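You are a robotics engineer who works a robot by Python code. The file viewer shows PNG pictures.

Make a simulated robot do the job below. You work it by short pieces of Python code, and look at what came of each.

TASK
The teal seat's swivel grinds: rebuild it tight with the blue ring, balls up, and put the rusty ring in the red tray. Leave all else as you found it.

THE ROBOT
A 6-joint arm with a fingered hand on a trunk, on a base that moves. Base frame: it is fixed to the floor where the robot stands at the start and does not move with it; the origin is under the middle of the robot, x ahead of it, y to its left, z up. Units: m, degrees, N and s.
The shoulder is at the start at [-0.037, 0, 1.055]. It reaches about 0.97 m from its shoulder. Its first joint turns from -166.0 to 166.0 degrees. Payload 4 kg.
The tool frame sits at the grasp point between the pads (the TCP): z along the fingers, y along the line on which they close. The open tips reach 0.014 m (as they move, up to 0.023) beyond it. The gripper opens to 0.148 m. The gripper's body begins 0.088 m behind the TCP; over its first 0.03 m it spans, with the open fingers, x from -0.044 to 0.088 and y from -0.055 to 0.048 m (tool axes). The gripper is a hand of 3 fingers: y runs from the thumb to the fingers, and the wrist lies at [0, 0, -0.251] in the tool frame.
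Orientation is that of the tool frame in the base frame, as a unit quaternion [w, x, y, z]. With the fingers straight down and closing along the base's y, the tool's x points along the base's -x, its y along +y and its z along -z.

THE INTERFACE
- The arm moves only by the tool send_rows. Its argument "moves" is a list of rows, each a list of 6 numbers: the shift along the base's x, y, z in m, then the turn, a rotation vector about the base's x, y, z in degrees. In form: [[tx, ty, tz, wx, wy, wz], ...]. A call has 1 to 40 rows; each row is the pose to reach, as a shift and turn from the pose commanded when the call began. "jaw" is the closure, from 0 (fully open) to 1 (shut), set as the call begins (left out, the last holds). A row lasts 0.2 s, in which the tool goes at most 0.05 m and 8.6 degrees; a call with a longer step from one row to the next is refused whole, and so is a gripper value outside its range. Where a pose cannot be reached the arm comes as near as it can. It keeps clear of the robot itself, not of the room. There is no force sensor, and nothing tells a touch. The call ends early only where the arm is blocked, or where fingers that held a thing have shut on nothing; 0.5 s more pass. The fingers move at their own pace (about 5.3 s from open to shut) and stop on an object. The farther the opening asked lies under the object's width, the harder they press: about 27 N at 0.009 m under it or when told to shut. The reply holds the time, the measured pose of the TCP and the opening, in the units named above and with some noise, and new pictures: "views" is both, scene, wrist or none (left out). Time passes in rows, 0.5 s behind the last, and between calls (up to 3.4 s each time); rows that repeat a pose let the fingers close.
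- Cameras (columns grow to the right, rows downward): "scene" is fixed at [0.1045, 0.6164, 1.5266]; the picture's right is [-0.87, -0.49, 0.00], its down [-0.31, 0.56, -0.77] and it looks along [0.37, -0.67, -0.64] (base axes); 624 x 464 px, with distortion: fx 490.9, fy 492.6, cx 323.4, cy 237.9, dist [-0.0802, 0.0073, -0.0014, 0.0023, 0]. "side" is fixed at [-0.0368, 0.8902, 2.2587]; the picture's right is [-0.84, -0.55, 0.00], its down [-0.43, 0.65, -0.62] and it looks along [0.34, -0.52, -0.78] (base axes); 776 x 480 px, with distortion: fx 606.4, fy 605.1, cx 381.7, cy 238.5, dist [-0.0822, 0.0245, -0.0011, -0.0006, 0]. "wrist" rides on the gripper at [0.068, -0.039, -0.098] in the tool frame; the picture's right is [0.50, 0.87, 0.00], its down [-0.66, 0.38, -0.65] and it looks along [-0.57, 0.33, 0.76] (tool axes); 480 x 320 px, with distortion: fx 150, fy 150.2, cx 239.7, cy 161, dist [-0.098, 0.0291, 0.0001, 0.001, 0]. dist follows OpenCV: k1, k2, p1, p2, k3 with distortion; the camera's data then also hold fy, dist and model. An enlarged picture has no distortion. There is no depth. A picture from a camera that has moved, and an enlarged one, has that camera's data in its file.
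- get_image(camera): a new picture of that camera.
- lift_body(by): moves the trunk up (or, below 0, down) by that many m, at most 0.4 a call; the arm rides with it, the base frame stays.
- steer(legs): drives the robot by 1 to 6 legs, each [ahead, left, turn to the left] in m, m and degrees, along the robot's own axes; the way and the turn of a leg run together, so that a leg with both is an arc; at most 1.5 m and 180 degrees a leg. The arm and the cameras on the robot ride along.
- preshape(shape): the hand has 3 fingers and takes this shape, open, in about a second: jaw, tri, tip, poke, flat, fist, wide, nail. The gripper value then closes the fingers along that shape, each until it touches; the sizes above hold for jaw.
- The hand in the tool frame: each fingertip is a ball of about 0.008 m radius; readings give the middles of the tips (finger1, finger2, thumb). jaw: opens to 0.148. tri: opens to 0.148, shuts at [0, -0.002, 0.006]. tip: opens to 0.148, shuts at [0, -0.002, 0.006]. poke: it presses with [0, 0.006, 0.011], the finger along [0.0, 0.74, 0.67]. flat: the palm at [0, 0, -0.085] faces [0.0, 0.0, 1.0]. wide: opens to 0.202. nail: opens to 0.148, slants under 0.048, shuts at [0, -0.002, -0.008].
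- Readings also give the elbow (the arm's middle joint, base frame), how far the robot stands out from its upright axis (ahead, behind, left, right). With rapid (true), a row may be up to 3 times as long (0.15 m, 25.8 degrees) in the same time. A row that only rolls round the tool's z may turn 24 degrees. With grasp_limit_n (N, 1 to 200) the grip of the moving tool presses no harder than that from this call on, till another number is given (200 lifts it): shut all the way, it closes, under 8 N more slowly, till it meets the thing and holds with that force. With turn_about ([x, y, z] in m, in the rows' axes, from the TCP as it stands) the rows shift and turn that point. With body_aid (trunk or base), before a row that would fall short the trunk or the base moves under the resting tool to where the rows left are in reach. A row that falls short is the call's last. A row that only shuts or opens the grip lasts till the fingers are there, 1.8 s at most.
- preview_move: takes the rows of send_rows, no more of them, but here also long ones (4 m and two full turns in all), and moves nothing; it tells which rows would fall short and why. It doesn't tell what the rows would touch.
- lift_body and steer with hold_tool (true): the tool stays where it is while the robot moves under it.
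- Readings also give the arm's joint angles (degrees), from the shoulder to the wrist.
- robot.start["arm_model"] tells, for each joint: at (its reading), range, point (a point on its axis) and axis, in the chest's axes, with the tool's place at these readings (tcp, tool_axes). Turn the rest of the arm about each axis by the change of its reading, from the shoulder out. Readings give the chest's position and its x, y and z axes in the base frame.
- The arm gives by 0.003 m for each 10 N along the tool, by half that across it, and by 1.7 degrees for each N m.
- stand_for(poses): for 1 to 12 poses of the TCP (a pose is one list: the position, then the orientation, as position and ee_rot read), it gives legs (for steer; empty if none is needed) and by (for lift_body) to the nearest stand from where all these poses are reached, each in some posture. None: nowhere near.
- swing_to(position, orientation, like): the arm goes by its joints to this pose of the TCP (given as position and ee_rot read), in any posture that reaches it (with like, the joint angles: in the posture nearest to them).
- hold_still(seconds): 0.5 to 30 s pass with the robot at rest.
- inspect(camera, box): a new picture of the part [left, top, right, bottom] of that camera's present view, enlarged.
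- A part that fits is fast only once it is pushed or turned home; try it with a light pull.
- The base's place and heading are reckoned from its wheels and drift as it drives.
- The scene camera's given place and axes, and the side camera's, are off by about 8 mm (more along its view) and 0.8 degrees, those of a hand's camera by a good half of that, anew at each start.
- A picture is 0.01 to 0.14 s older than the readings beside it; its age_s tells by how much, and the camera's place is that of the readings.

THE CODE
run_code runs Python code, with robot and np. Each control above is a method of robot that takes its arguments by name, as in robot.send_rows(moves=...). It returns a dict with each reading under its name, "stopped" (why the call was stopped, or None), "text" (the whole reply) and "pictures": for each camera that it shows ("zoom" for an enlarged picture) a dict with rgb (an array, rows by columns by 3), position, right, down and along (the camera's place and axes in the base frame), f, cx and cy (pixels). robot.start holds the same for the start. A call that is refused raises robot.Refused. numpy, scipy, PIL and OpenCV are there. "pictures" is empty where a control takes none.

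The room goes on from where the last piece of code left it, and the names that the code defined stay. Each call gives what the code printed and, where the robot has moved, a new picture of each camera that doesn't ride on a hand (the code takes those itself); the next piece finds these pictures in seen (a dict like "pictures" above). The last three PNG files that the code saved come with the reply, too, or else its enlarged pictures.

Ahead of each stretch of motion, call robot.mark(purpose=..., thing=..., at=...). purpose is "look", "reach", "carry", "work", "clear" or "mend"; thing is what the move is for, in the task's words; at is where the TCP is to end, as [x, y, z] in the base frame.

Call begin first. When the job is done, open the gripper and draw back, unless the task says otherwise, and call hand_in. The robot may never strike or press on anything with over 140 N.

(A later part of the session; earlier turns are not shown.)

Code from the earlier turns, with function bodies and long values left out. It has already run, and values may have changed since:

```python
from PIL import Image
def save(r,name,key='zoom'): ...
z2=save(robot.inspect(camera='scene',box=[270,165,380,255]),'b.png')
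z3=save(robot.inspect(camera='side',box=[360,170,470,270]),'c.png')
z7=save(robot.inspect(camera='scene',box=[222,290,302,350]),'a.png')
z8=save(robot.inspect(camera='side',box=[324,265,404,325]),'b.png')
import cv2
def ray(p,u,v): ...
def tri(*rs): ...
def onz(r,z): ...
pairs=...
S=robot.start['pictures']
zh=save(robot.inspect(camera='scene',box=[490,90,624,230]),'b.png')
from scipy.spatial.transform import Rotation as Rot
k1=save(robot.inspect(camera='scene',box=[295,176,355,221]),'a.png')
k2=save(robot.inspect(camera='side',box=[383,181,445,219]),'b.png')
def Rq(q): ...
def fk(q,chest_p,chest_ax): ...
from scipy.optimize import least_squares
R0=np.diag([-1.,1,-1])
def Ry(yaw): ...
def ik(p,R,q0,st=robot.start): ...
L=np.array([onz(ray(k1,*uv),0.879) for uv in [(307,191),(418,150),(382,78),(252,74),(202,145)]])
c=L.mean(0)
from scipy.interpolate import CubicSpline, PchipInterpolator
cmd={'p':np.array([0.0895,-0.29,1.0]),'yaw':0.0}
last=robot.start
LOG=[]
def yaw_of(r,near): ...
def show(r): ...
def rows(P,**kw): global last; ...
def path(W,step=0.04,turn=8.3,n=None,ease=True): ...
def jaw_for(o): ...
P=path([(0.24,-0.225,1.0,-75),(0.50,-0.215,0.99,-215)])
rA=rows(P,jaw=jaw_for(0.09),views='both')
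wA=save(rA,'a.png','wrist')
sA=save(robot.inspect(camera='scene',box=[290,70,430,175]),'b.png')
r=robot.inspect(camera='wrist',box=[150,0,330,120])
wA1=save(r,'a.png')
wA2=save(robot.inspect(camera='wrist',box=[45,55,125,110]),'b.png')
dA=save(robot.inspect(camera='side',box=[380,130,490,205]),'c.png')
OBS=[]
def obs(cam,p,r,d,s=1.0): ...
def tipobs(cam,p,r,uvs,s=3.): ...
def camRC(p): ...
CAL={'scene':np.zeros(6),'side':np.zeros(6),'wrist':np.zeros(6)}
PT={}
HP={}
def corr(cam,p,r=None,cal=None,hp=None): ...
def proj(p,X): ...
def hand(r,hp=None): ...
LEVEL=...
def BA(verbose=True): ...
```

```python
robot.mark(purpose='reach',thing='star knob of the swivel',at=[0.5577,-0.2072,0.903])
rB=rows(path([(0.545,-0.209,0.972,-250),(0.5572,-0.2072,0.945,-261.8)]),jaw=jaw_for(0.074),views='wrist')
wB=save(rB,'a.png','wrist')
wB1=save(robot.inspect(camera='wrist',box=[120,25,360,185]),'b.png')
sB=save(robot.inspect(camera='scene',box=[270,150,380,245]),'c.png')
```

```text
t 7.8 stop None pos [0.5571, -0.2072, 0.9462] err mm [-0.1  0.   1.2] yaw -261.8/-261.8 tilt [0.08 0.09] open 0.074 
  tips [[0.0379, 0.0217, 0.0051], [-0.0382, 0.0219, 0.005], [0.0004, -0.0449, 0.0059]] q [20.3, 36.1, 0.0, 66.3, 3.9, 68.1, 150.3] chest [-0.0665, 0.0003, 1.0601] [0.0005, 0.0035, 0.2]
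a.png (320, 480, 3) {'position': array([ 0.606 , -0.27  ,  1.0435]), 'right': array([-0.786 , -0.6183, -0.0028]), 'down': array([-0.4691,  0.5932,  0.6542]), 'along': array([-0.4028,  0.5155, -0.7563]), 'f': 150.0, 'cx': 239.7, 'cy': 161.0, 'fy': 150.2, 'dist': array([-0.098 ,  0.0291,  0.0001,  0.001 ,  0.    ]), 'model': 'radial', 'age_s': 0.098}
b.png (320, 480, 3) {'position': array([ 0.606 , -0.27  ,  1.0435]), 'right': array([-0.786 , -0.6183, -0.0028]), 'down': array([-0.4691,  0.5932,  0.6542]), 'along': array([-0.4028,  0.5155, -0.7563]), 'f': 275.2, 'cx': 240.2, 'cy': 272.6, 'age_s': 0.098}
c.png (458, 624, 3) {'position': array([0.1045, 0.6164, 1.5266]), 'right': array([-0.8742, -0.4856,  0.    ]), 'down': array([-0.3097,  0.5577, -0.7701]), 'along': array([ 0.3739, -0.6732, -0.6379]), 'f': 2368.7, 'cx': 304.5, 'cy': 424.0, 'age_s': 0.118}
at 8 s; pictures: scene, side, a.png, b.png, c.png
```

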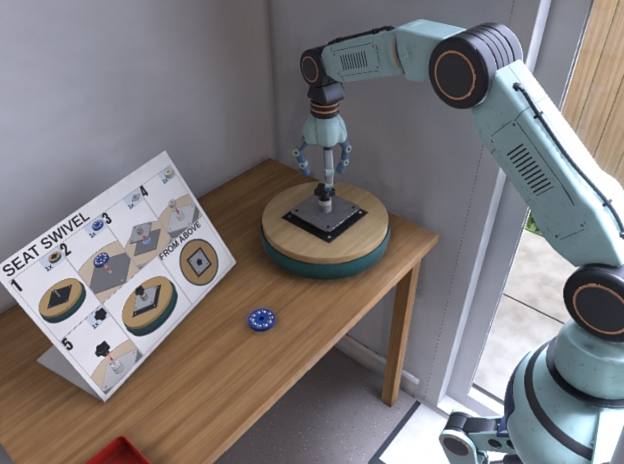

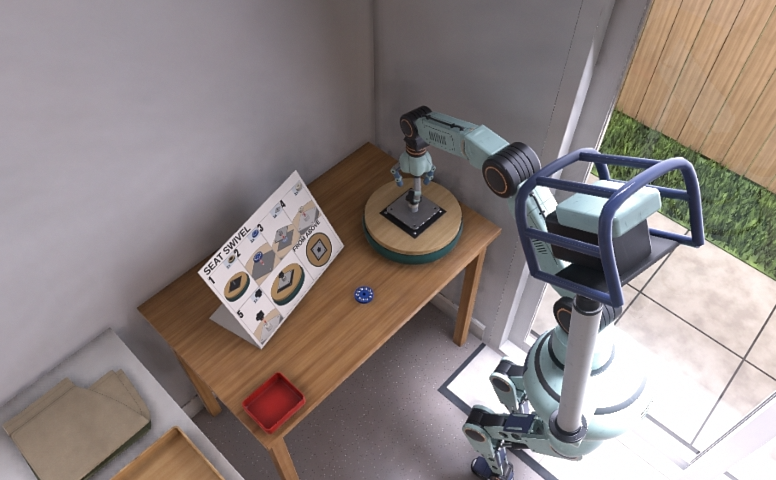

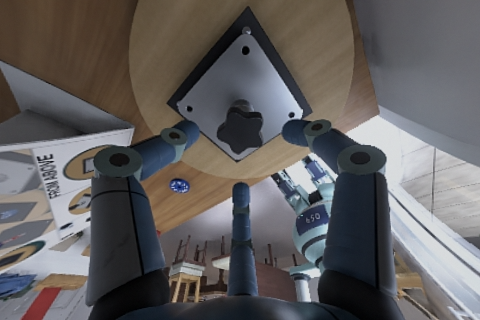

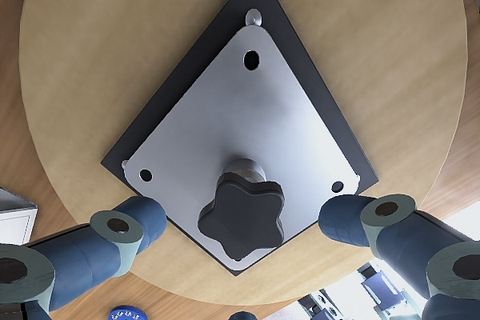

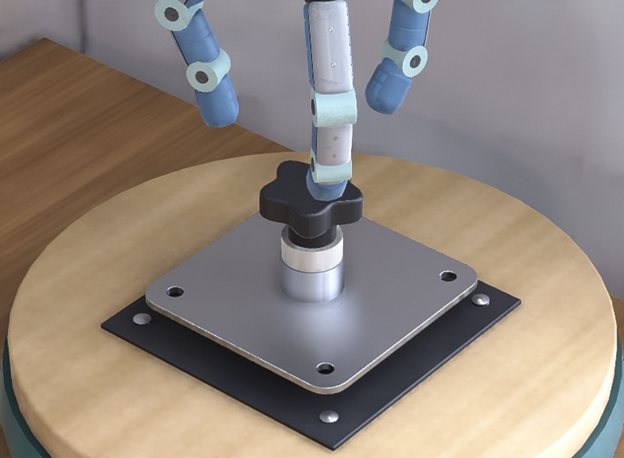

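```python
def zoom_at(cam,X,half,r=None):
    base=(r or last)['pictures'].get('wrist') if cam=='wrist' else S[cam]
    if base is None: base=robot.get_image(camera='wrist')['pictures']['wrist']
    u,v=proj(corr(cam,base,r),X)[0]; H,W=base['rgb'].shape[:2]; hv=half*H/W
    u=np.clip(u,half,W-half); v=np.clip(v,hv,H-hv)
    return robot.inspect(camera=cam,box=[int(round(u-half)),int(round(v-hv)),int(round(u+half)),int(round(v+hv))])['pictures']['zoom']
def mosaic(ims,name,cols=3):
    ims=[i['rgb'] if isinstance(i,dict) else i for i in ims]; h=max(i.shape[0] for i in ims); w=max(i.shape[1] for i in ims)
    M=np.zeros((h*int(np.ceil(len(ims)/cols)),w*min(cols,len(ims)),3),np.uint8)
    for k,i in enumerate(ims): M[k//cols*h:k//cols*h+i.shape[0],k%cols*w:k%cols*w+i.shape[1]]=i
    Image.fromarray(M).save(name)
obs('wrist',wB1,rB,{'holeL':(146,175.5),'holeB':(251.5,60),'holeR':(337.5,186.5),'baseL':(100,163),'baseR':(378.5,180)})
tipobs('scene',sB,rB,[(384,96),(328,181),(220,109)])
tipobs('wrist',wB1,rB,[(340,217),None,(146,217)],4.)
BA()
PT['baseB']=PT['baseL']+PT['baseR']-PT['baseF']
ZB={k:zoom_at('wrist',PT[k],40,rB) for k in ['holeL','holeB','holeR','baseB','ring']}
ZB['knob']=zoom_at('wrist',[.5577,-.2072,.9],45,rB)
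mosaic(list(ZB.values()),'a.png')
for k in ['holeL','holeB','holeR','baseB','ring']: print(k,proj(corr('wrist',ZB[k],rB),PT[k]))
```

```text
cost 17.26435800560221 152
scene [  2.2233  -3.6662 -14.6733] [ 0.2358 -0.1033  0.1441]
side [-0.5438 -1.8414  0.0135] [-0.0009  0.1693  0.4165]
wrist [-2.3076 -2.2904  4.206 ] [0.4543 0.0778 0.2871]
baseF [ 0.4984 -0.1207  0.83  ] [0.7319 0.7903 0.9223]
baseL [ 0.645  -0.1487  0.8301] [0.8359 0.8691 0.926 ]
baseR [ 0.4708 -0.268   0.8301] [0.6101 0.7539 0.9188]
cf1 [0.6852 0.3939 0.7563] [5.8564 3.1358 7.5654]
cf2 [ 0.699  -0.0269  0.7562] [5.4992 6.0412 7.5812]
holeB [ 0.5961 -0.2645  0.8478] [0.6427 0.6758 0.893 ]
holeF [ 0.5197 -0.1521  0.8478] [0.6396 0.7033 0.8641]
holeL [ 0.614  -0.1699  0.8478] [0.6713 0.72   0.8774]
holeR [ 0.5018 -0.2468  0.8478] [0.5558 0.654  0.8706]
ring [0.5409 0.0955 0.7688] [1.2881 1.1937 1.4331]
tFR [ 0.8977 -0.4717  0.7563] [6.8873 9.3072 7.5586]
tNR [ 0.3121 -0.354   0.7559] [2.8684 8.5018 7.5725]
centre [ 0.5579 -0.2083  0.8478] [ 0.5579 -0.2084  0.8301]
holeL [[251.3033 166.5554]]
holeB [[238.3998 166.4327]]
holeR [[228.9919 166.3967]]
baseB [[237.987   35.7189]]
ring [[249.6583 152.948 ]]
at 8 s; pictures: a.png
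```

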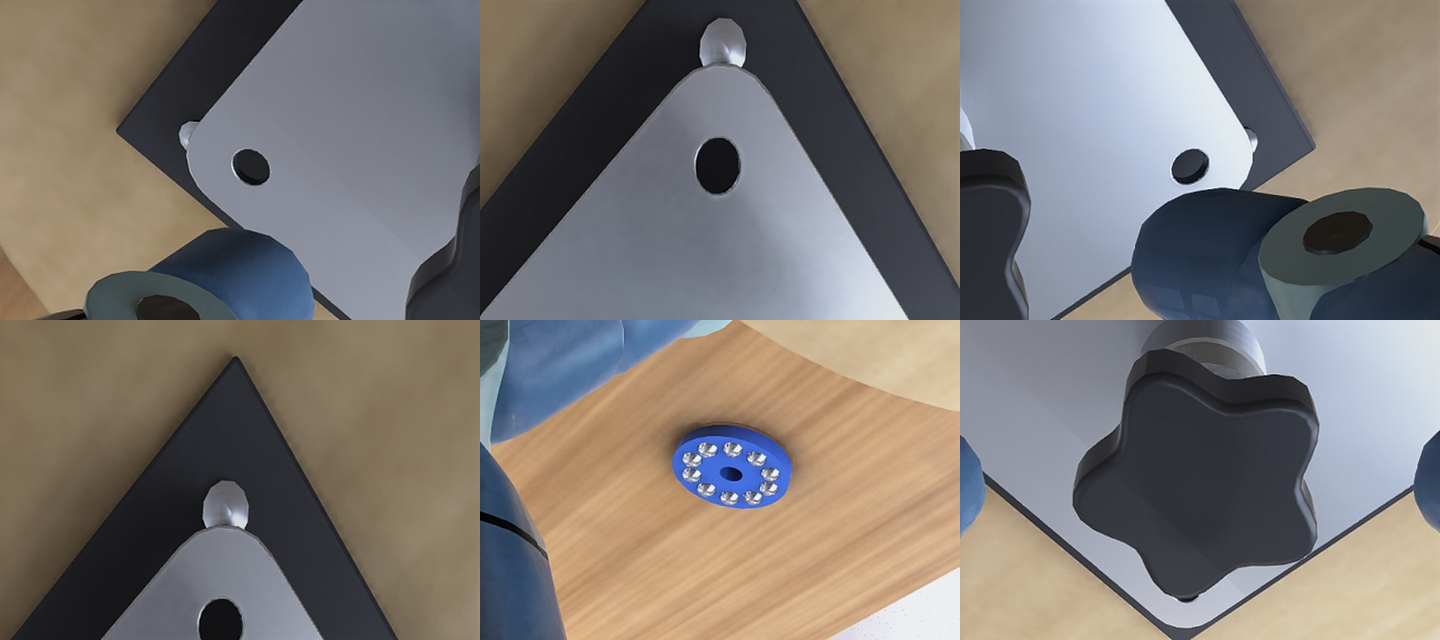

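```python
obs('wrist',ZB['holeL'],rB,{'holeL':(250.7,167),'baseL':(116.5,131)}); obs('wrist',ZB['holeB'],rB,{'holeB':(237.5,166)}); obs('wrist',ZB['holeR'],rB,{'holeR':(230,166.5),'baseR':(355,146.5)})
obs('wrist',ZB['baseB'],rB,{'baseB':(236,40)},2); obs('wrist',ZB['ring'],rB,{'ring':(250.5,153.5)})
BA()
C0=np.mean([PT['hole'+k] for k in 'LBFR'],0)
def height(p,uv,c,rad):
    o,d=ray(p,*uv); h=d[:2]/np.linalg.norm(d[:2]); s=(c[:2]-o[:2])@h-rad; return o[2]+d[2]/np.linalg.norm(d[:2])*s
q=corr('scene',k1)
for n,uv,rad in [('hub bottom',(313,373),.0155),('hub top',(313,310),.015),('spacer top',(313,266),.015),('knob top',(312,128),0),('lobe top',(307,191),.025),('lobe bottom',(307,237),.025)]: print(n,height(q,uv,C0,rad))
q2=corr('side',k2)
for n,uv,rad in [('hub bottom',(377,393),.0155),('hub top',(379,345),.015),('spacer top',(380,311),.015),('lobe top',(382,263),.025),('lobe bottom',(379,300),.025)]: print(n,height(q2,uv,C0,rad))
for n,a,b,z in [('hub',(245,335),(381,335),.848),('spacer',(247,232),(378,232),.878),('neck',(262,228),(363,228),.88)]: print(n,np.linalg.norm(onz(ray(q,*a),z)-onz(ray(q,*b),z)))
qq=corr('wrist',ZB['knob'],rB)
pts=[(188,52),(350,88),(350,232),(222,277),(115,178)]
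for z in(.904,.906,.908):
    L=np.array([onz(ray(qq,*uv),z) for uv in pts]); print(L.mean(0),np.linalg.norm(L-L.mean(0),axis=1),np.degrees(np.arctan2(*(L-L.mean(0))[:,1::-1].T))%72)
q7=corr('scene',z7); print('ring dia',np.linalg.norm(onz(ray(q7,206,228),.7688)-onz(ray(q7,412,205),.7688)),height(q7,(318,294),PT['ring'],.028),height(q7,(320,313),PT['ring'],.028),height(q7,(320,319),PT['ring'],.028))
```

```text
cost 18.344014912171495 170
scene [  2.4248  -4.4562 -14.8891] [ 0.194  -0.114   0.1454]
side [-0.5    -2.6227 -0.0734] [-0.0253  0.1671  0.4207]
wrist [-2.1384 -2.3518  4.5758] [0.4915 0.0251 0.3022]
baseB [ 0.6173 -0.2955  0.83  ] [0.685  0.7033 0.8584]
baseF [ 0.4985 -0.121   0.8299] [0.6667 0.6851 0.8453]
baseL [ 0.6451 -0.1486  0.8299] [0.7124 0.7719 0.8542]
baseR [ 0.4708 -0.268   0.8299] [0.5411 0.6173 0.8444]
cf1 [0.6855 0.3939 0.7562] [5.8367 3.1266 7.5761]
cf2 [ 0.6991 -0.0269  0.756 ] [5.494  6.041  7.5905]
holeB [ 0.5961 -0.2645  0.8478] [0.5721 0.592  0.849 ]
holeF [ 0.5197 -0.1522  0.8477] [0.6039 0.6308 0.8173]
holeL [ 0.614  -0.1699  0.8477] [0.6261 0.6662 0.8308]
holeR [ 0.5018 -0.2468  0.8478] [0.5095 0.5636 0.819 ]
ring [0.541  0.0954 0.7686] [1.2387 1.1085 1.2865]
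tFR [ 0.8976 -0.4715  0.7561] [6.8821 9.306  7.5668]
tNR [ 0.3121 -0.354   0.7558] [2.8674 8.5029 7.5824]
centre [ 0.5579 -0.2083  0.8477] [ 0.5579 -0.2083  0.8299]
hub bottom 0.8480167025565402
hub top 0.8656096451174935
spacer top 0.8779473116102117
knob top 0.9055624944780979
lobe top 0.9054545400390589
lobe bottom 0.892982654283512
hub bottom 0.8480410369431735
hub top 0.8653679477553018
spacer top 0.8778776741810064
lobe top 0.9064057268264327
lobe bottom 0.8930576150985066
hub 0.0318154690056711
spacer 0.03012701386065815
neck 0.023182368856912636
[ 0.5571 -0.2079  0.904 ] [0.0261 0.0256 0.026  0.0263 0.0256] [43.1482 44.5391 41.05   45.4398 40.831 ]
[ 0.5578 -0.2088  0.906 ] [0.0257 0.0252 0.0256 0.0259 0.0252] [43.1482 44.5391 41.05   45.4398 40.831 ]
[ 0.5586 -0.2097  0.908 ] [0.0253 0.0248 0.0252 0.0255 0.0248] [43.1482 44.5391 41.05   45.4398 40.831 ]
ring dia 0.05606548325889834 0.7685511948258674 0.7607701995571925 0.7583360560082714
at 8 s; pictures: none, as the robot has not moved
```

```python
SX,SY=0.5579,-0.2083
robot.mark(purpose='reach',thing='star knob of the swivel',at=[SX,SY,0.9045])
rC=rows(path([(SX,SY,0.9045,-261.8)],step=0.014),views='wrist')
ZC=zoom_at('wrist',[SX,SY,.875],120,rC)
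r1=rows([(SX,SY,0.9045,-261.8)],jaw=1.0,views='wrist')
Z1=zoom_at('wrist',[SX,SY,.875],120,r1)
s1=zoom_at('scene',[SX,SY,.88],45)
mosaic([ZC,Z1,s1],'a.png')
```

```text
t 9.0 stop None pos [0.5574, -0.2088, 0.9054] err mm [-0.5 -0.5  0.9] yaw -261.8/-261.8 tilt [ 0. -0.] open 0.074 
  tips [[0.0379, 0.0217, 0.0051], [-0.0382, 0.0219, 0.005], [0.0004, -0.0449, 0.0059]] q [20.2, 38.5, 0.0, 68.6, 3.9, 63.5, 150.1] chest [-0.0664, 0.0004, 1.0601] [0.0005, 0.0035, 0.2]
t 11.5 stop None pos [0.5582, -0.2092, 0.9049] err mm [ 0.3 -0.9  0.4] yaw -261.6/-261.8 tilt [-0.07 -0.09] open 0.0414 
  tips [[0.0239, 0.0152, 0.0056], [-0.0249, 0.0159, 0.0052], [0.0004, -0.0237, 0.0043]] q [20.2, 38.6, 0.0, 68.6, 3.9, 63.4, 150.1] chest [-0.0665, 0.0003, 1.0601] [0.0005, 0.0035, 0.2]
at 12 s; pictures: scene, side, a.png
```

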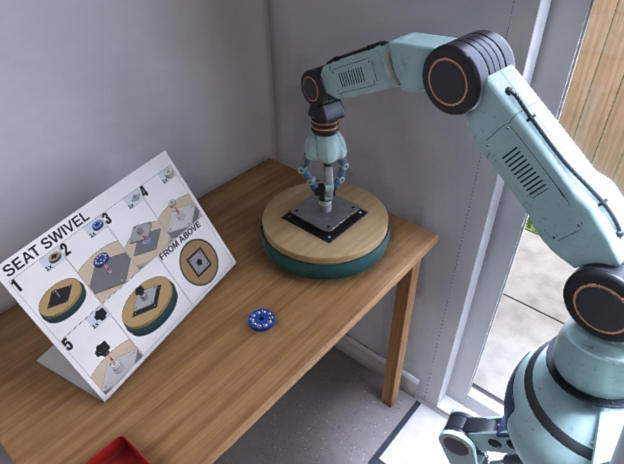

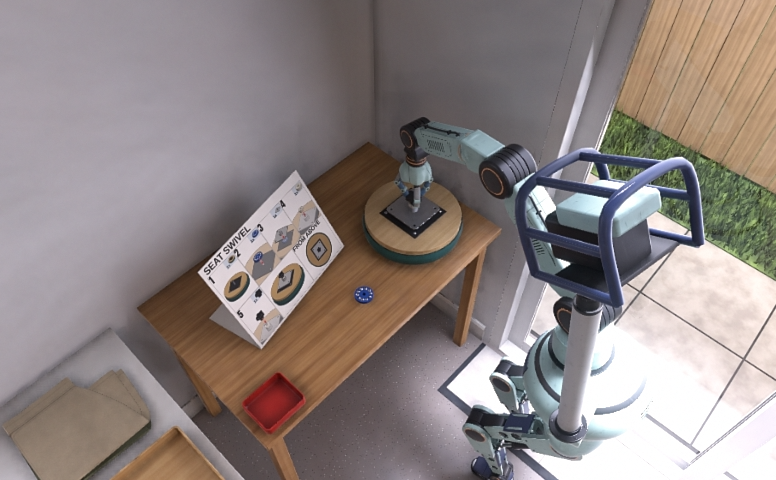

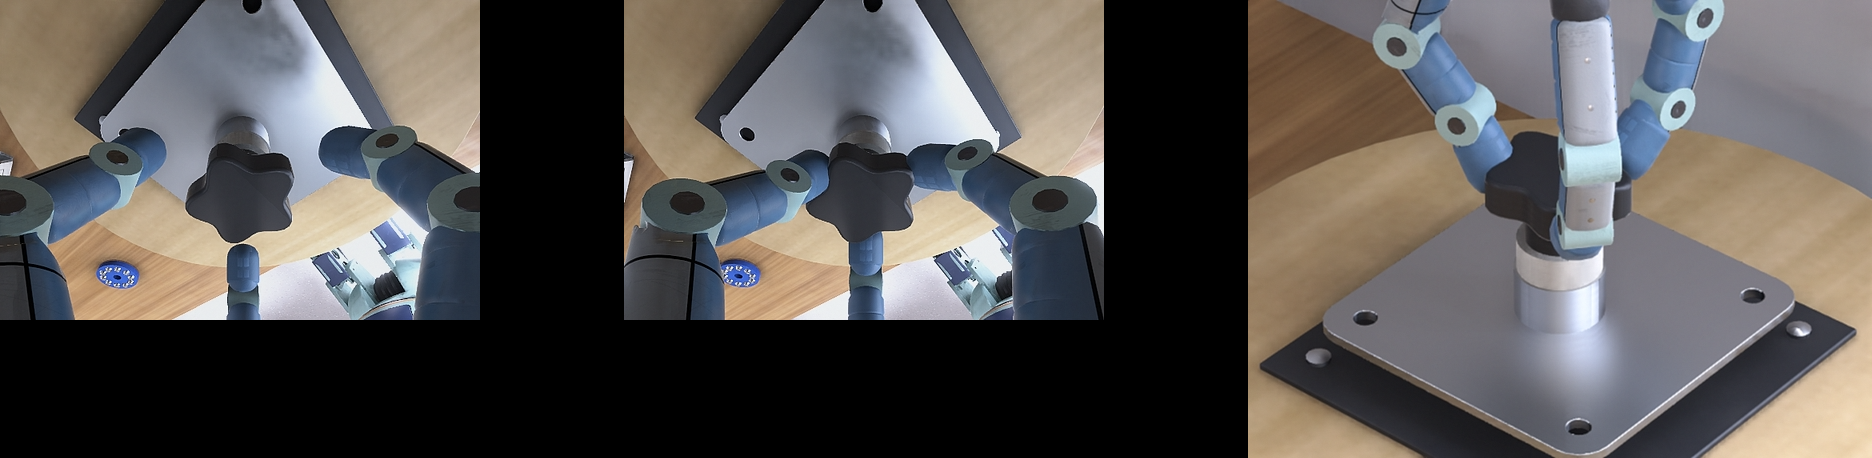

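```python
robot.mark(purpose='work',thing='unscrew the star knob',at=[SX,SY,0.906])
r2=rows(path([(SX,SY,0.905,-141.8)],turn=12),views='wrist')
Z2=zoom_at('wrist',[SX,SY,.875],120,r2)
s2=zoom_at('scene',[SX,SY,.88],45)
mosaic([Z2,s2],'a.png')
```

```text
t 14.4 stop None pos [0.5589, -0.2081, 0.9048] err mm [ 1.   0.2 -0.2] yaw -141.8/-141.8 tilt [-0.04  0.11] open 0.0416 
  tips [[0.0245, 0.014, 0.0046], [-0.0249, 0.0159, 0.0052], [0.0004, -0.0237, 0.0043]] q [20.1, 38.6, 0.0, 68.5, 3.9, 63.4, 30.1] chest [-0.0664, 0.0005, 1.0601] [0.0005, 0.0035, 0.2]
at 14 s; pictures: scene, side, a.png
```

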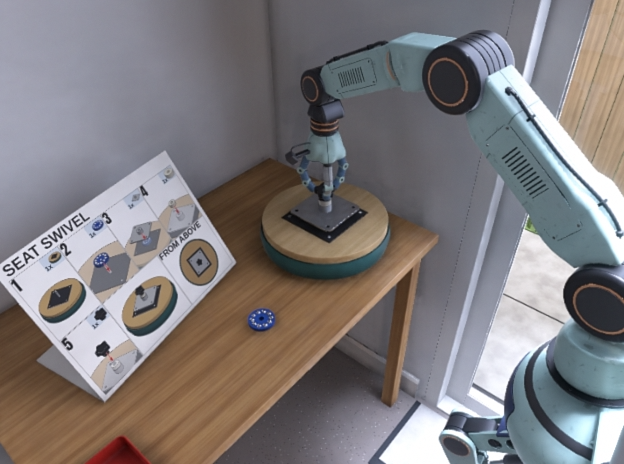

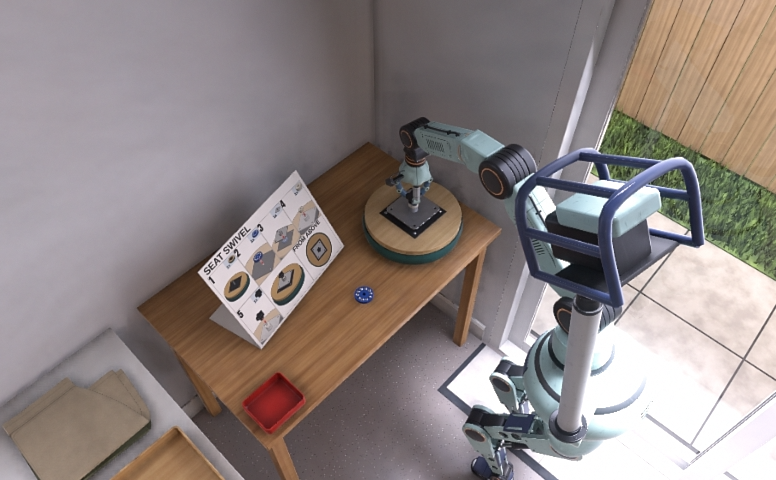

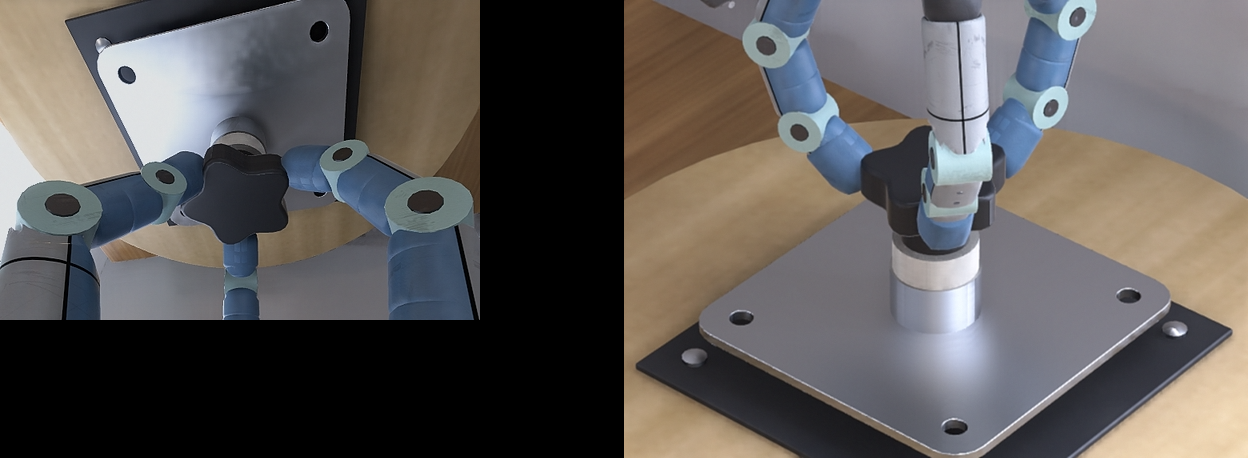

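```python
from scipy.ndimage import map_coordinates, gaussian_filter
from scipy.optimize import minimize
def circ(c,rad,n=72,a=None):
    a=np.linspace(0,2*np.pi,n,endpoint=False) if a is None else a
    return np.array(c)+rad*np.c_[np.cos(a),np.sin(a),0*a]
def samp(G,uv): return np.stack([map_coordinates(G[...,k],[uv[:,1],uv[:,0]],order=1,mode='nearest') for k in range(3)],-1)
def fitcirc(q,c,rad,search=.002,dr=.0002,a=None,free_r=True,sig=.8):
    G=gaussian_filter(q['rgb'].astype(float),(sig,sig,0)); c=np.array(c,float)
    def sc(x):
        cc=c+np.r_[x[:2]*1e-3,0]; rr=rad+(x[2]*1e-3 if free_r else 0)
        d=np.linalg.norm(samp(G,proj(q,circ(cc,rr+dr,a=a)))-samp(G,proj(q,circ(cc,rr-dr,a=a))),axis=1); return -np.mean(np.sqrt(d+1))
    g=np.arange(-search,search+1e-9,dr)*1e3
    b=min(((sc(np.array([x,y,0])),x,y) for x in g for y in g))
    x0=np.array([b[1],b[2],0]); s=minimize(sc,x0,method='Nelder-Mead',options=dict(initial_simplex=np.vstack([x0,x0+.15*np.eye(3)]),xatol=.003,fatol=1e-4))
    return c+np.r_[s.x[:2]*1e-3,0],rad+(s.x[2]*1e-3 if free_r else 0),-s.fun
def draw(q,curves,col=(255,0,0),im=None):
    im=(q['rgb'] if im is None else im).copy()
    for X in curves:
        for u,v in proj(q,X):
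            if 0<=u<im.shape[1]-1 and 0<=v<im.shape[0]-1: im[int(round(v)),int(round(u))]=col
    return im
def holes(r,names,cam='wrist',add=True,rad=.004):
    ims=[]
    for k in names:
        p=zoom_at(cam,PT[k],40,r); q=corr(cam,p,r); c,rr,s=fitcirc(q,PT[k],rad); print(k,(c-PT[k])*1000,rr,s)
        if add: obs(cam,p,r,{k:proj(q,c)[0]},.5)
        ims.append(draw(q,[circ(c,rr,24)]))
    return ims
ims=holes(r2,['holeF','holeL'])
for k in ['holeL','holeB','holeR']:
    q=corr('wrist',ZB[k],rB); c,rr,s=fitcirc(q,PT[k],.004); print(k,proj(q,c),rr)
obs('wrist',Z2,r2,{'baseF':(66,20)})
BA()
K2=zoom_at('wrist',[SX,SY,.905],50,r2)
mosaic(ims+[K2],'a.png')
# knob's shift in the hand
def shift(a,b,box):
    A=cv2.cvtColor(a['rgb'],cv2.COLOR_RGB2GRAY).astype(np.float32);B=cv2.cvtColor(b['rgb'],cv2.COLOR_RGB2GRAY).astype(np.float32)
def star(c,ph,R=.0229,A=.0033,n=100):
    a=np.linspace(0,2*np.pi,n,endpoint=False); r=R+A*np.cos(5*(a-np.radians(ph))); return np.array(c)+np.c_[r*np.cos(a),r*np.sin(a),0*a]
def up(q,k=2):
    q=dict(q); q['rgb']=cv2.resize(q['rgb'],None,fx=k,fy=k,interpolation=cv2.INTER_CUBIC); q['f']*=k; q['cx']=(q['cx']+.5)*k-.5; q['cy']=(q['cy']+.5)*k-.5; return q
mosaic([draw(corr('scene',k1),[star([SX,SY,.9058],44.2),star([SX,SY,.893],44.2)]),draw(corr('scene',s1),[star([SX,SY,.9058],44.2),star([SX,SY,.893],44.2)]),draw(corr('scene',s2),[star([SX,SY,.9058],164.2),star([SX,SY,.893],164.2)])],'b.png')
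```

```text
holeF [-2.1904 -0.3788  0.    ] 0.004495549486346249 14.062277818475149
holeL [-1.2983 -0.3803  0.    ] 0.004252122329515998 13.054294799139784
holeL [[251.0818 167.0341]] 0.00423675263837362
holeB [[237.3805 165.772 ]] 0.004278418509659357
holeR [[229.7239 166.527 ]] 0.004366403120016932
cost 22.358926224085867 182
scene [  2.5709  -4.2168 -12.6141] [ 0.2266 -0.0826  0.1245]
side [-1.0499 -2.608   3.5584] [-0.0153  0.2144  0.3851]
wrist [-1.4917 -2.8054  4.9593] [0.3787 0.0193 0.3029]
baseB [ 0.6165 -0.2956  0.8302] [0.5521 0.5106 0.8336]
baseF [ 0.4981 -0.1216  0.8302] [0.4781 0.4513 0.8154]
baseL [ 0.6442 -0.1491  0.8302] [0.4682 0.5134 0.8276]
baseR [ 0.4704 -0.2682  0.8302] [0.4515 0.4704 0.8176]
cf1 [0.6842 0.3924 0.7568] [5.7142 3.0266 7.5393]
cf2 [ 0.698  -0.0275  0.7567] [5.4163 5.9954 7.5545]
holeB [ 0.5955 -0.2647  0.8481] [0.4062 0.3716 0.8205]
holeF [ 0.5189 -0.1528  0.8482] [0.3797 0.3473 0.7742]
holeL [ 0.6132 -0.1705  0.8481] [0.3658 0.3703 0.7893]
holeR [ 0.5012 -0.2471  0.8481] [0.374  0.3775 0.791 ]
ring [0.5403 0.0945 0.7691] [0.9703 0.8833 1.2024]
tFR [ 0.8962 -0.4714  0.7568] [6.8202 9.2529 7.5314]
tNR [ 0.3119 -0.3542  0.7564] [2.8508 8.4777 7.5472]
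centre [ 0.5572 -0.2088  0.8481] [ 0.5573 -0.2087  0.8302]
at 14 s; pictures: a.png, b.png
```

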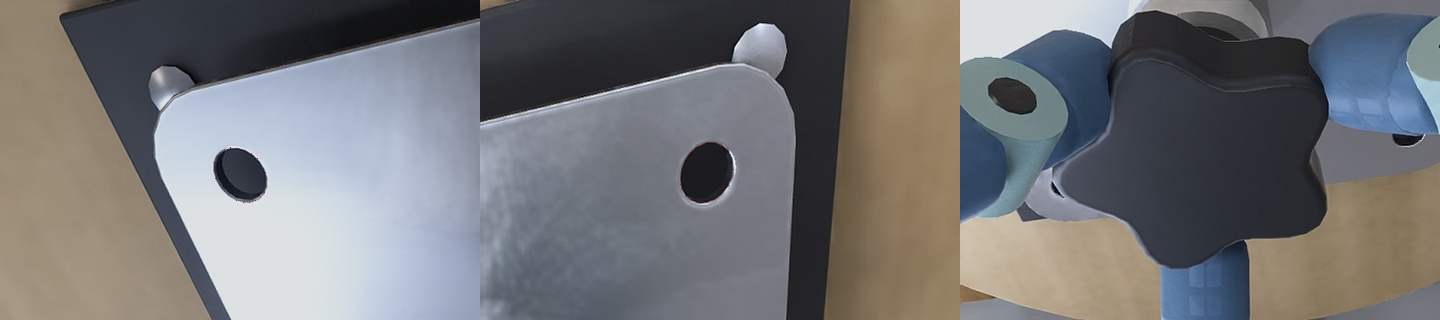

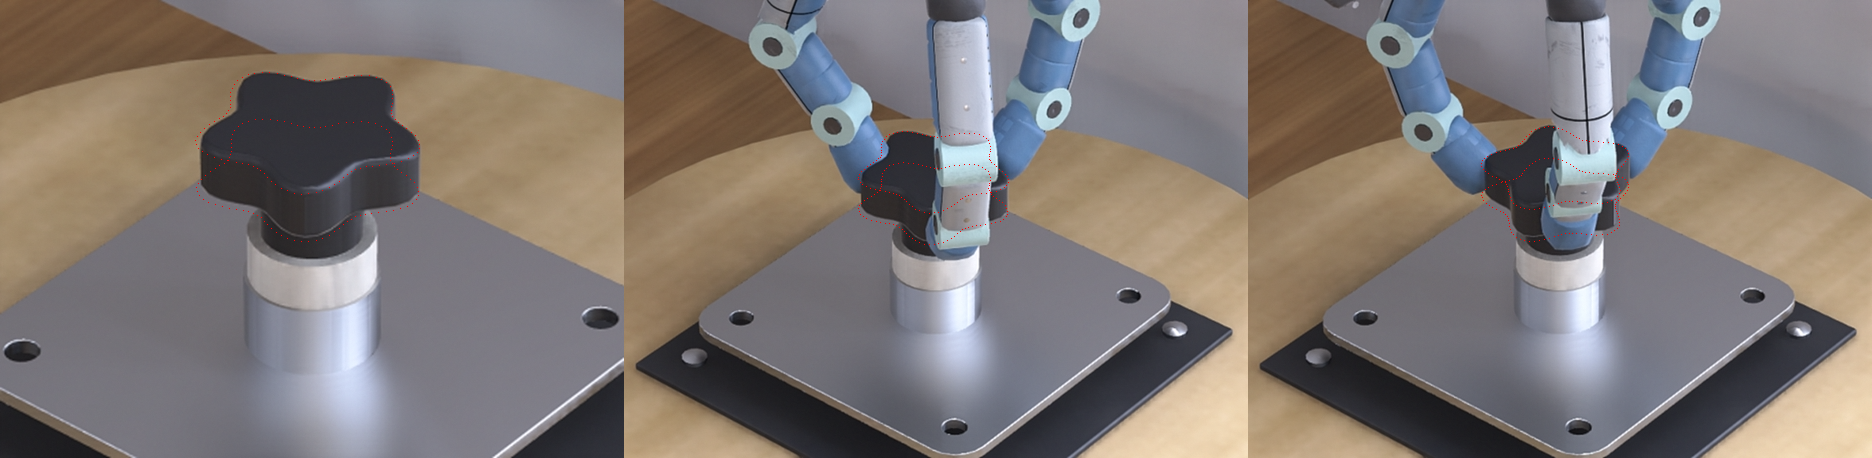

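```python
SX,SY=0.5574,-0.2087
robot.mark(purpose='work',thing='unscrew the star knob',at=[SX,SY,0.9078])
r3=rows(path([(SX,SY,0.9078,50.2)],turn=18),views='wrist')
Z3=zoom_at('wrist',[SX,SY,.875],120,r3)
s3=zoom_at('scene',[SX,SY,.88],45)
ims=holes(r3,['holeB','holeR'])
BA()
K3=zoom_at('wrist',[SX,SY,.908],50,r3)
mosaic([Z3,K3,draw(corr('scene',s3),[star([SX,SY,.9058],356.2),star([SX,SY,.893],356.2)])]+ims,'a.png')
```

```text
t 17.2 stop None pos [0.5543, -0.2081, 0.9049] err mm [-3.1  0.6 -2.9] yaw 50.4/50.2 tilt [0.1  0.05] open 0.0415 
  tips [[0.0249, 0.0128, 0.0045], [-0.0249, 0.0148, 0.0049], [0.0004, -0.0237, 0.0043]] q [20.2, 38.2, 0.0, 69.1, 4.1, 63.3, -162.1] chest [-0.0665, 0.0003, 1.0601] [0.0005, 0.0034, 0.2]
holeB [0.277  1.0732 0.    ] 0.004200487871477244 11.84362093830281
holeR [ 0.7964 -0.3265  0.    ] 0.0042297527622554105 14.078535372165444
cost 33.82259802942861 192
scene [  3.1008  -4.1949 -13.2131] [ 0.2161 -0.1155  0.1089]
side [-0.6139 -2.5708  2.4656] [-0.0223  0.1956  0.3587]
wrist [-1.5649 -2.8596  4.6836] [0.3766 0.0146 0.3144]
baseB [ 0.6167 -0.2955  0.8301] [0.5011 0.4622 0.8191]
baseF [ 0.4981 -0.1214  0.83  ] [0.4547 0.4232 0.8009]
baseL [ 0.6444 -0.1488  0.8301] [0.4289 0.4835 0.8137]
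baseR [ 0.4705 -0.2682  0.8301] [0.4054 0.4205 0.8021]
cf1 [0.6841 0.393  0.7566] [5.7215 3.0118 7.5441]
cf2 [ 0.6981 -0.0272  0.7565] [5.4203 5.9937 7.5593]
holeB [ 0.5956 -0.2644  0.8478] [0.3508 0.3064 0.7919]
holeF [ 0.5189 -0.1527  0.848 ] [0.3497 0.3116 0.7638]
holeL [ 0.6133 -0.1702  0.848 ] [0.3257 0.3367 0.7765]
holeR [ 0.5014 -0.2472  0.8477] [0.3032 0.3207 0.7696]
ring [0.5401 0.0949 0.7691] [0.9726 0.8384 1.1681]
tFR [ 0.8966 -0.4711  0.7566] [6.8183 9.2508 7.5361]
tNR [ 0.3119 -0.3543  0.7562] [2.8534 8.4792 7.5526]
centre [ 0.5573 -0.2086  0.8479] [ 0.5574 -0.2085  0.8301]
at 17 s; pictures: scene, side, a.png
```

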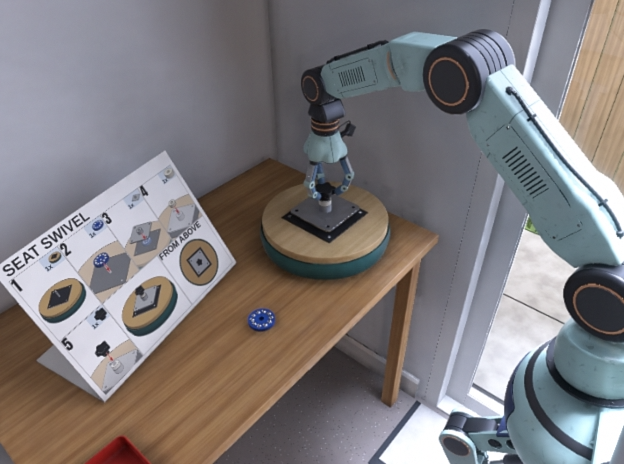

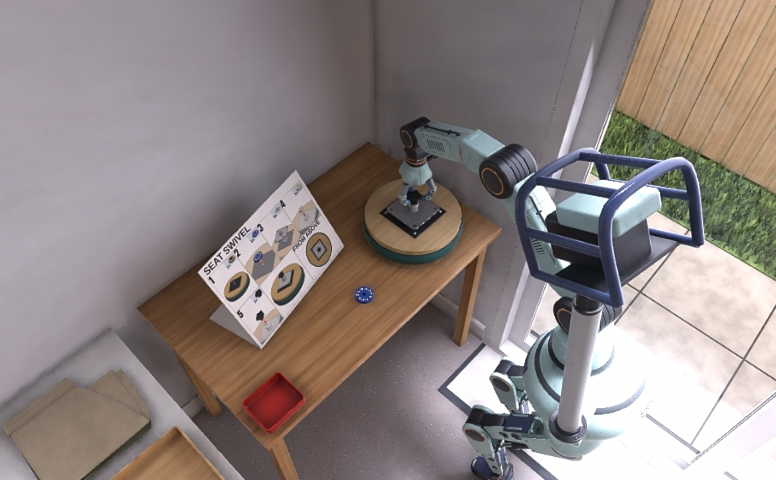

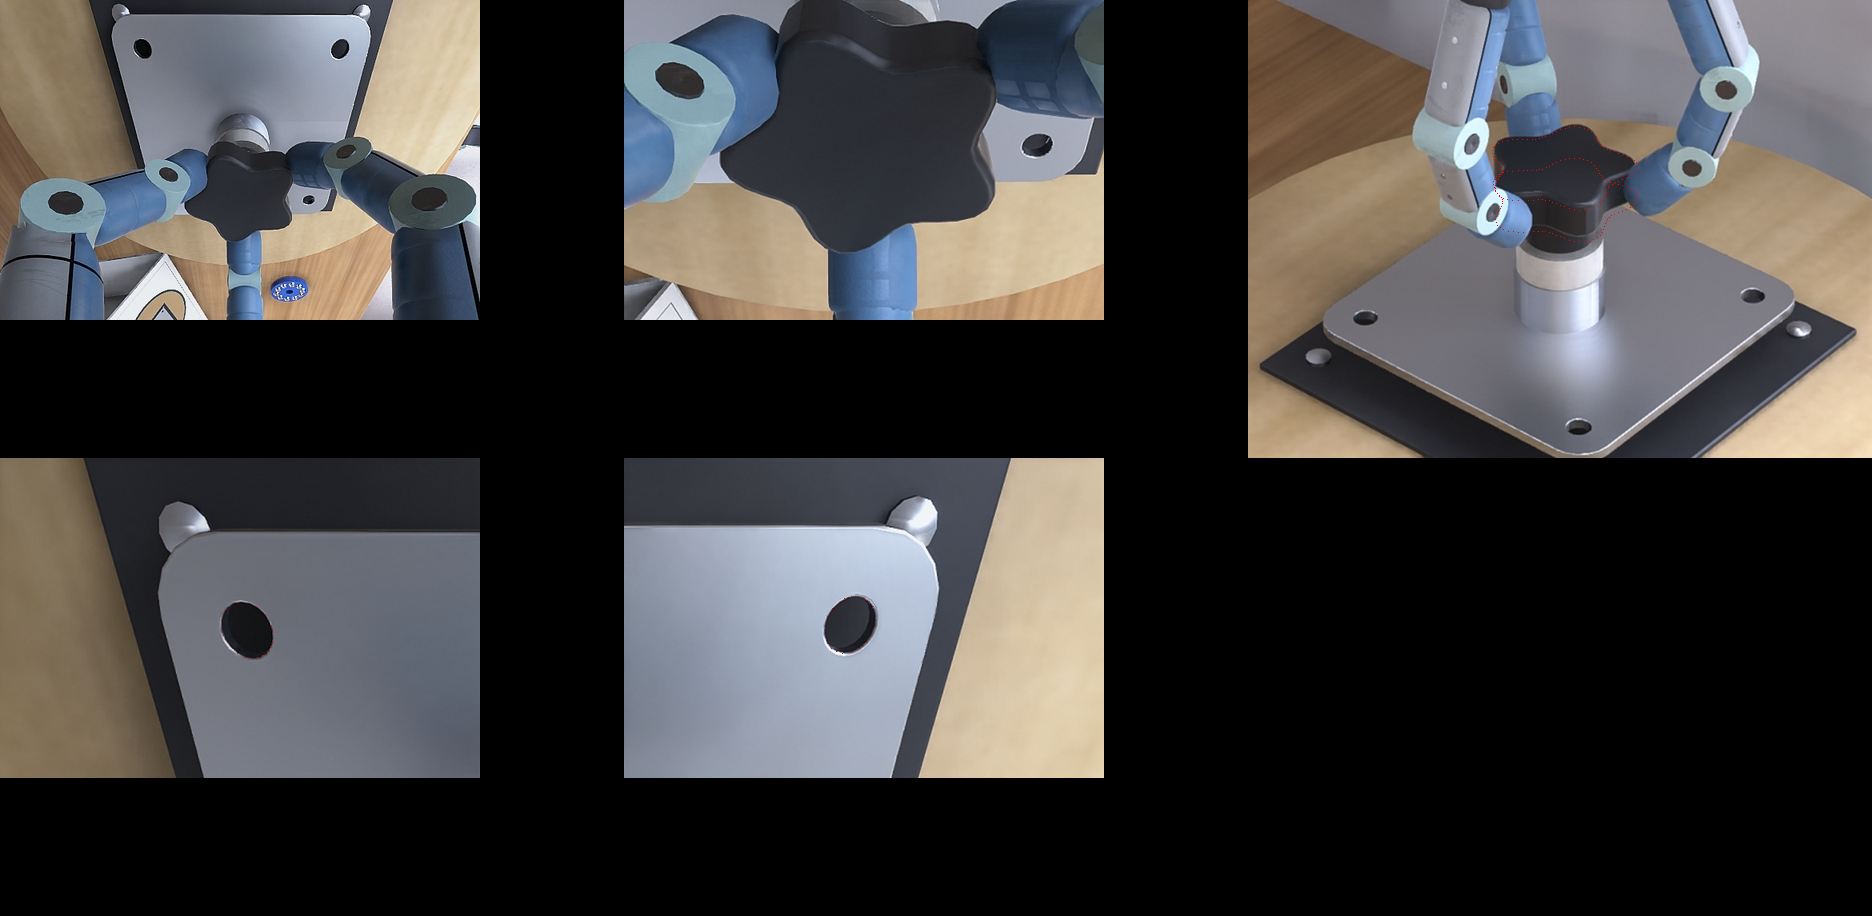

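```python
def fitstar(q,c,ph,free='z',R=.0228,A=.0031,dz=.003,dph=12):
    G=gaussian_filter(q['rgb'].astype(float),(.8,.8,0)); c=np.array(c,float)
    a=np.linspace(0,2*np.pi,150,endpoint=False); h=c[:2]-q['position'][:2]; h/=np.linalg.norm(h); far=(np.cos(a)*h[0]+np.sin(a)*h[1])>0.05
    def cc(x):
        if free=='z': return c+np.r_[-h[1]*x[0],h[0]*x[0],x[1]]*1e-3
        return c+np.r_[x[0],x[1],0]*1e-3
    def sc(x):
        o=samp(G,proj(q,star(cc(x),ph+x[2]*3,R+.0003,A,150)[far])); i=samp(G,proj(q,star(cc(x),ph+x[2]*3,R-.0003,A,150)[far]))
        return -np.mean(np.sqrt(np.clip((o-i).sum(1),0,None)+1)*(i.max(1)<125))
    b=min((sc([x,y,w]),x,y,w) for x in np.arange(-2,2.1,.5) for y in np.arange(-dz*1e3,dz*1e3+.1,.5) for w in np.arange(-dph/3,dph/3+.1,.67))
    x0=np.array(b[1:]); s=minimize(sc,x0,method='Nelder-Mead',options=dict(initial_simplex=np.vstack([x0,x0+.3*np.eye(3)]),xatol=.01,fatol=1e-4))
    return cc(s.x),ph+s.x[2]*3,-s.fun
out=[]
for p,ph in [(k1,44),(z2,44),(s1,44),(s2,164),(s3,356)]:
    q=corr('scene',p); c,f,s=fitstar(q,[SX,SY,.906],ph); print(c,f,s); out.append(draw(q,[star(c,f,.0228,.0031)]))
for p,r,ph in [(ZB['knob'],rB,44),(K2,r2,164),(K3,r3,356)]:
    q=corr('wrist',p,r); c,f,s=fitstar(q,[SX,SY,.906],ph); print('w',c,f,s)
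mosaic(out,'a.png')
```

```text
[ 0.5571 -0.2089  0.9054] 43.59349590800648 7.320631498710471
[ 0.5576 -0.2086  0.9055] 43.3183456632336 6.8816017830059435
[ 0.5571 -0.2089  0.9049] 39.61387445866507 3.8746057606656
[ 0.5576 -0.2086  0.9059] 162.6041807259355 5.658314634785304
[ 0.5578 -0.2085  0.9066] 354.44436587198015 8.165128768391734
w [ 0.5575 -0.2086  0.9052] 43.187893144717485 10.893180921340013
w [ 0.5576 -0.2088  0.9056] 162.02634617764124 7.94250927333815
w [ 0.5569 -0.2086  0.9061] 354.5516081940939 10.993326642933482
at 17 s; pictures: a.png
```

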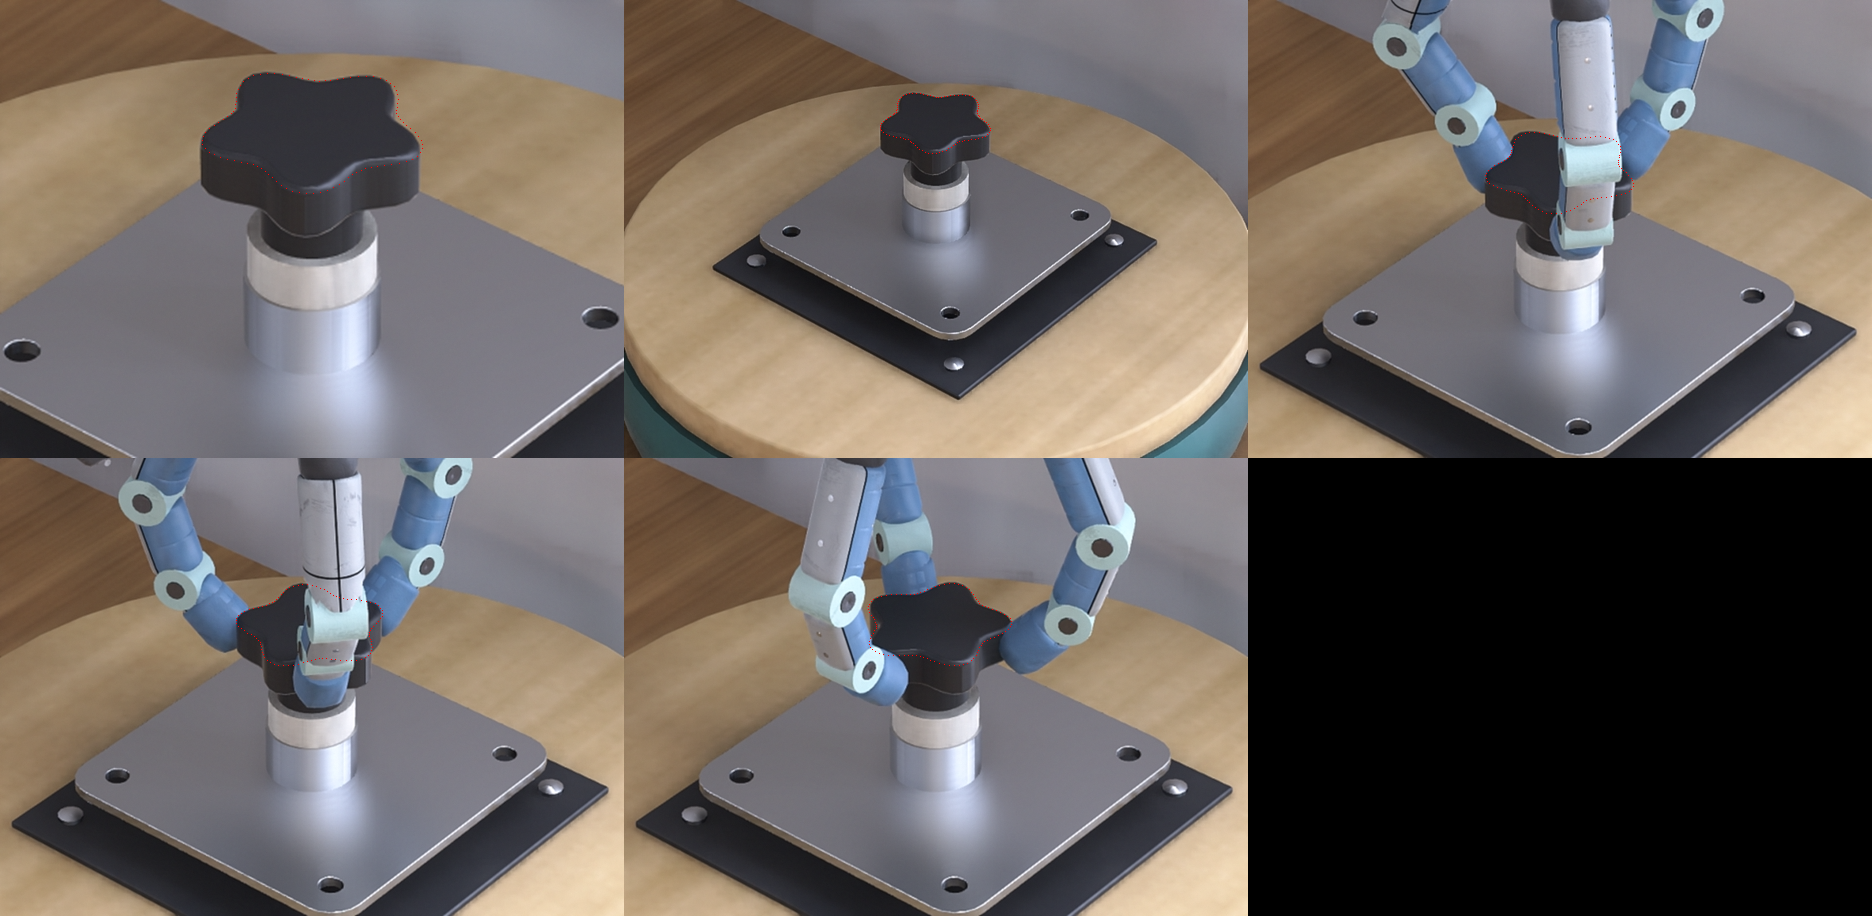

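```python
KN={'ph':354.5,'z':.9066}; PH0,Z0=43.4,.9055; PITCH=.00135
def here(): return [(*cmd['p'],cmd['yaw'])]
def valley_yaw(ph,lo):
    y=(ph+36+90)%24; return y+24*np.ceil((lo-y)/24)
def knob_state(ph,z,dz=.004):
    p=zoom_at('scene',[SX,SY,.88],45); q=corr('scene',p); c,f,s=fitstar(q,[SX,SY,z],ph,dz=dz)
    print('KNOB',c,'turned %.1f'%(f-PH0),'rise mm %.2f'%((c[2]-Z0)*1e3),'score %.1f'%s); return c,f,draw(q,[star(c,f,.0228,.0031,50)])
def unscrew():
    y0=valley_yaw(KN['ph'],-282); z=KN['z']-.001
    robot.mark(purpose='work',thing='unscrew the star knob',at=[SX,SY,z+.003])
    rows([(SX,SY,z,cmd['yaw'])]*2+list(path([(SX,SY,z,y0)],turn=22)*[1,1,0,1]+[0,0,z,0]),jaw=jaw_for(0.066)) if False else None
    rows(here(),jaw=jaw_for(0.066))
    P=path([(SX,SY,z,y0)],turn=22); rows(P)
    rows(here(),jaw=1.0)
    P=path([(SX,SY,z+PITCH*(56.5-y0)/360,56.5)],turn=20); P[:,2]+=np.linspace(0,1,len(P))*.002
    r=rows(P,views='wrist')
    c,f,im=knob_state(KN['ph']+56.5-y0,KN['z']+.002); KN.update(ph=f,z=c[2])
    mosaic([zoom_at('wrist',[SX,SY,.885],100,r),im],'a.png'); return r
r4=unscrew()
```

```text
t 18.4 stop None pos [0.5583, -0.2081, 0.9077] err mm [ 0.9  0.6 -0.1] yaw 50.2/50.2 tilt [0.31 0.15] open 0.0673 
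  tips [[0.0354, 0.0207, 0.006], [-0.036, 0.0201, 0.0048], [-0.0002, -0.0409, 0.0051]] q [20.2, 38.2, 0.0, 68.8, 4.1, 63.4, -161.9] chest [-0.0664, 0.0004, 1.0601] [0.0005, 0.0035, 0.2]
t 22.0 stop None pos [0.5574, -0.2086, 0.9067] err mm [0.  0.1 1.1] yaw -263.5/-263.5 tilt [ 0. -0.] open 0.0673 
  tips [[0.0354, 0.0207, 0.006], [-0.036, 0.0201, 0.0048], [-0.0002, -0.0409, 0.0051]] q [20.2, 38.5, 0.0, 68.6, 3.9, 63.5, 151.9] chest [-0.0664, 0.0004, 1.0601] [0.0005, 0.0035, 0.2]
t 24.6 stop None pos [0.5575, -0.209, 0.907] err mm [ 0.1 -0.3  1.4] yaw -263.5/-263.5 tilt [-0.09  0.08] open 0.0441 
  tips [[0.0202, 0.0118, 0.0049], [-0.0257, 0.0131, 0.0049], [-0.0001, -0.029, 0.0045]] q [20.2, 38.5, 0.0, 68.6, 3.9, 63.5, 151.8] chest [-0.0662, 0.0004, 1.0601] [0.0005, 0.0035, 0.2]
t 28.6 stop None pos [0.5573, -0.2084, 0.9072] err mm [-0.1  0.3 -1.6] yaw 56.6/56.5 tilt [-0.1  -0.05] open 0.0443 
  tips [[0.0205, 0.0121, 0.0044], [-0.025, 0.0148, 0.0048], [-0.0001, -0.029, 0.0045]] q [20.1, 38.3, 0.0, 68.6, 3.7, 63.5, -168.0] chest [-0.066, 0.0004, 1.0601] [0.0005, 0.0035, 0.2]
KNOB [ 0.5576 -0.2086  0.9081] turned 634.5 rise mm 2.58 score 7.1
at 29 s; pictures: scene, side, a.png
```

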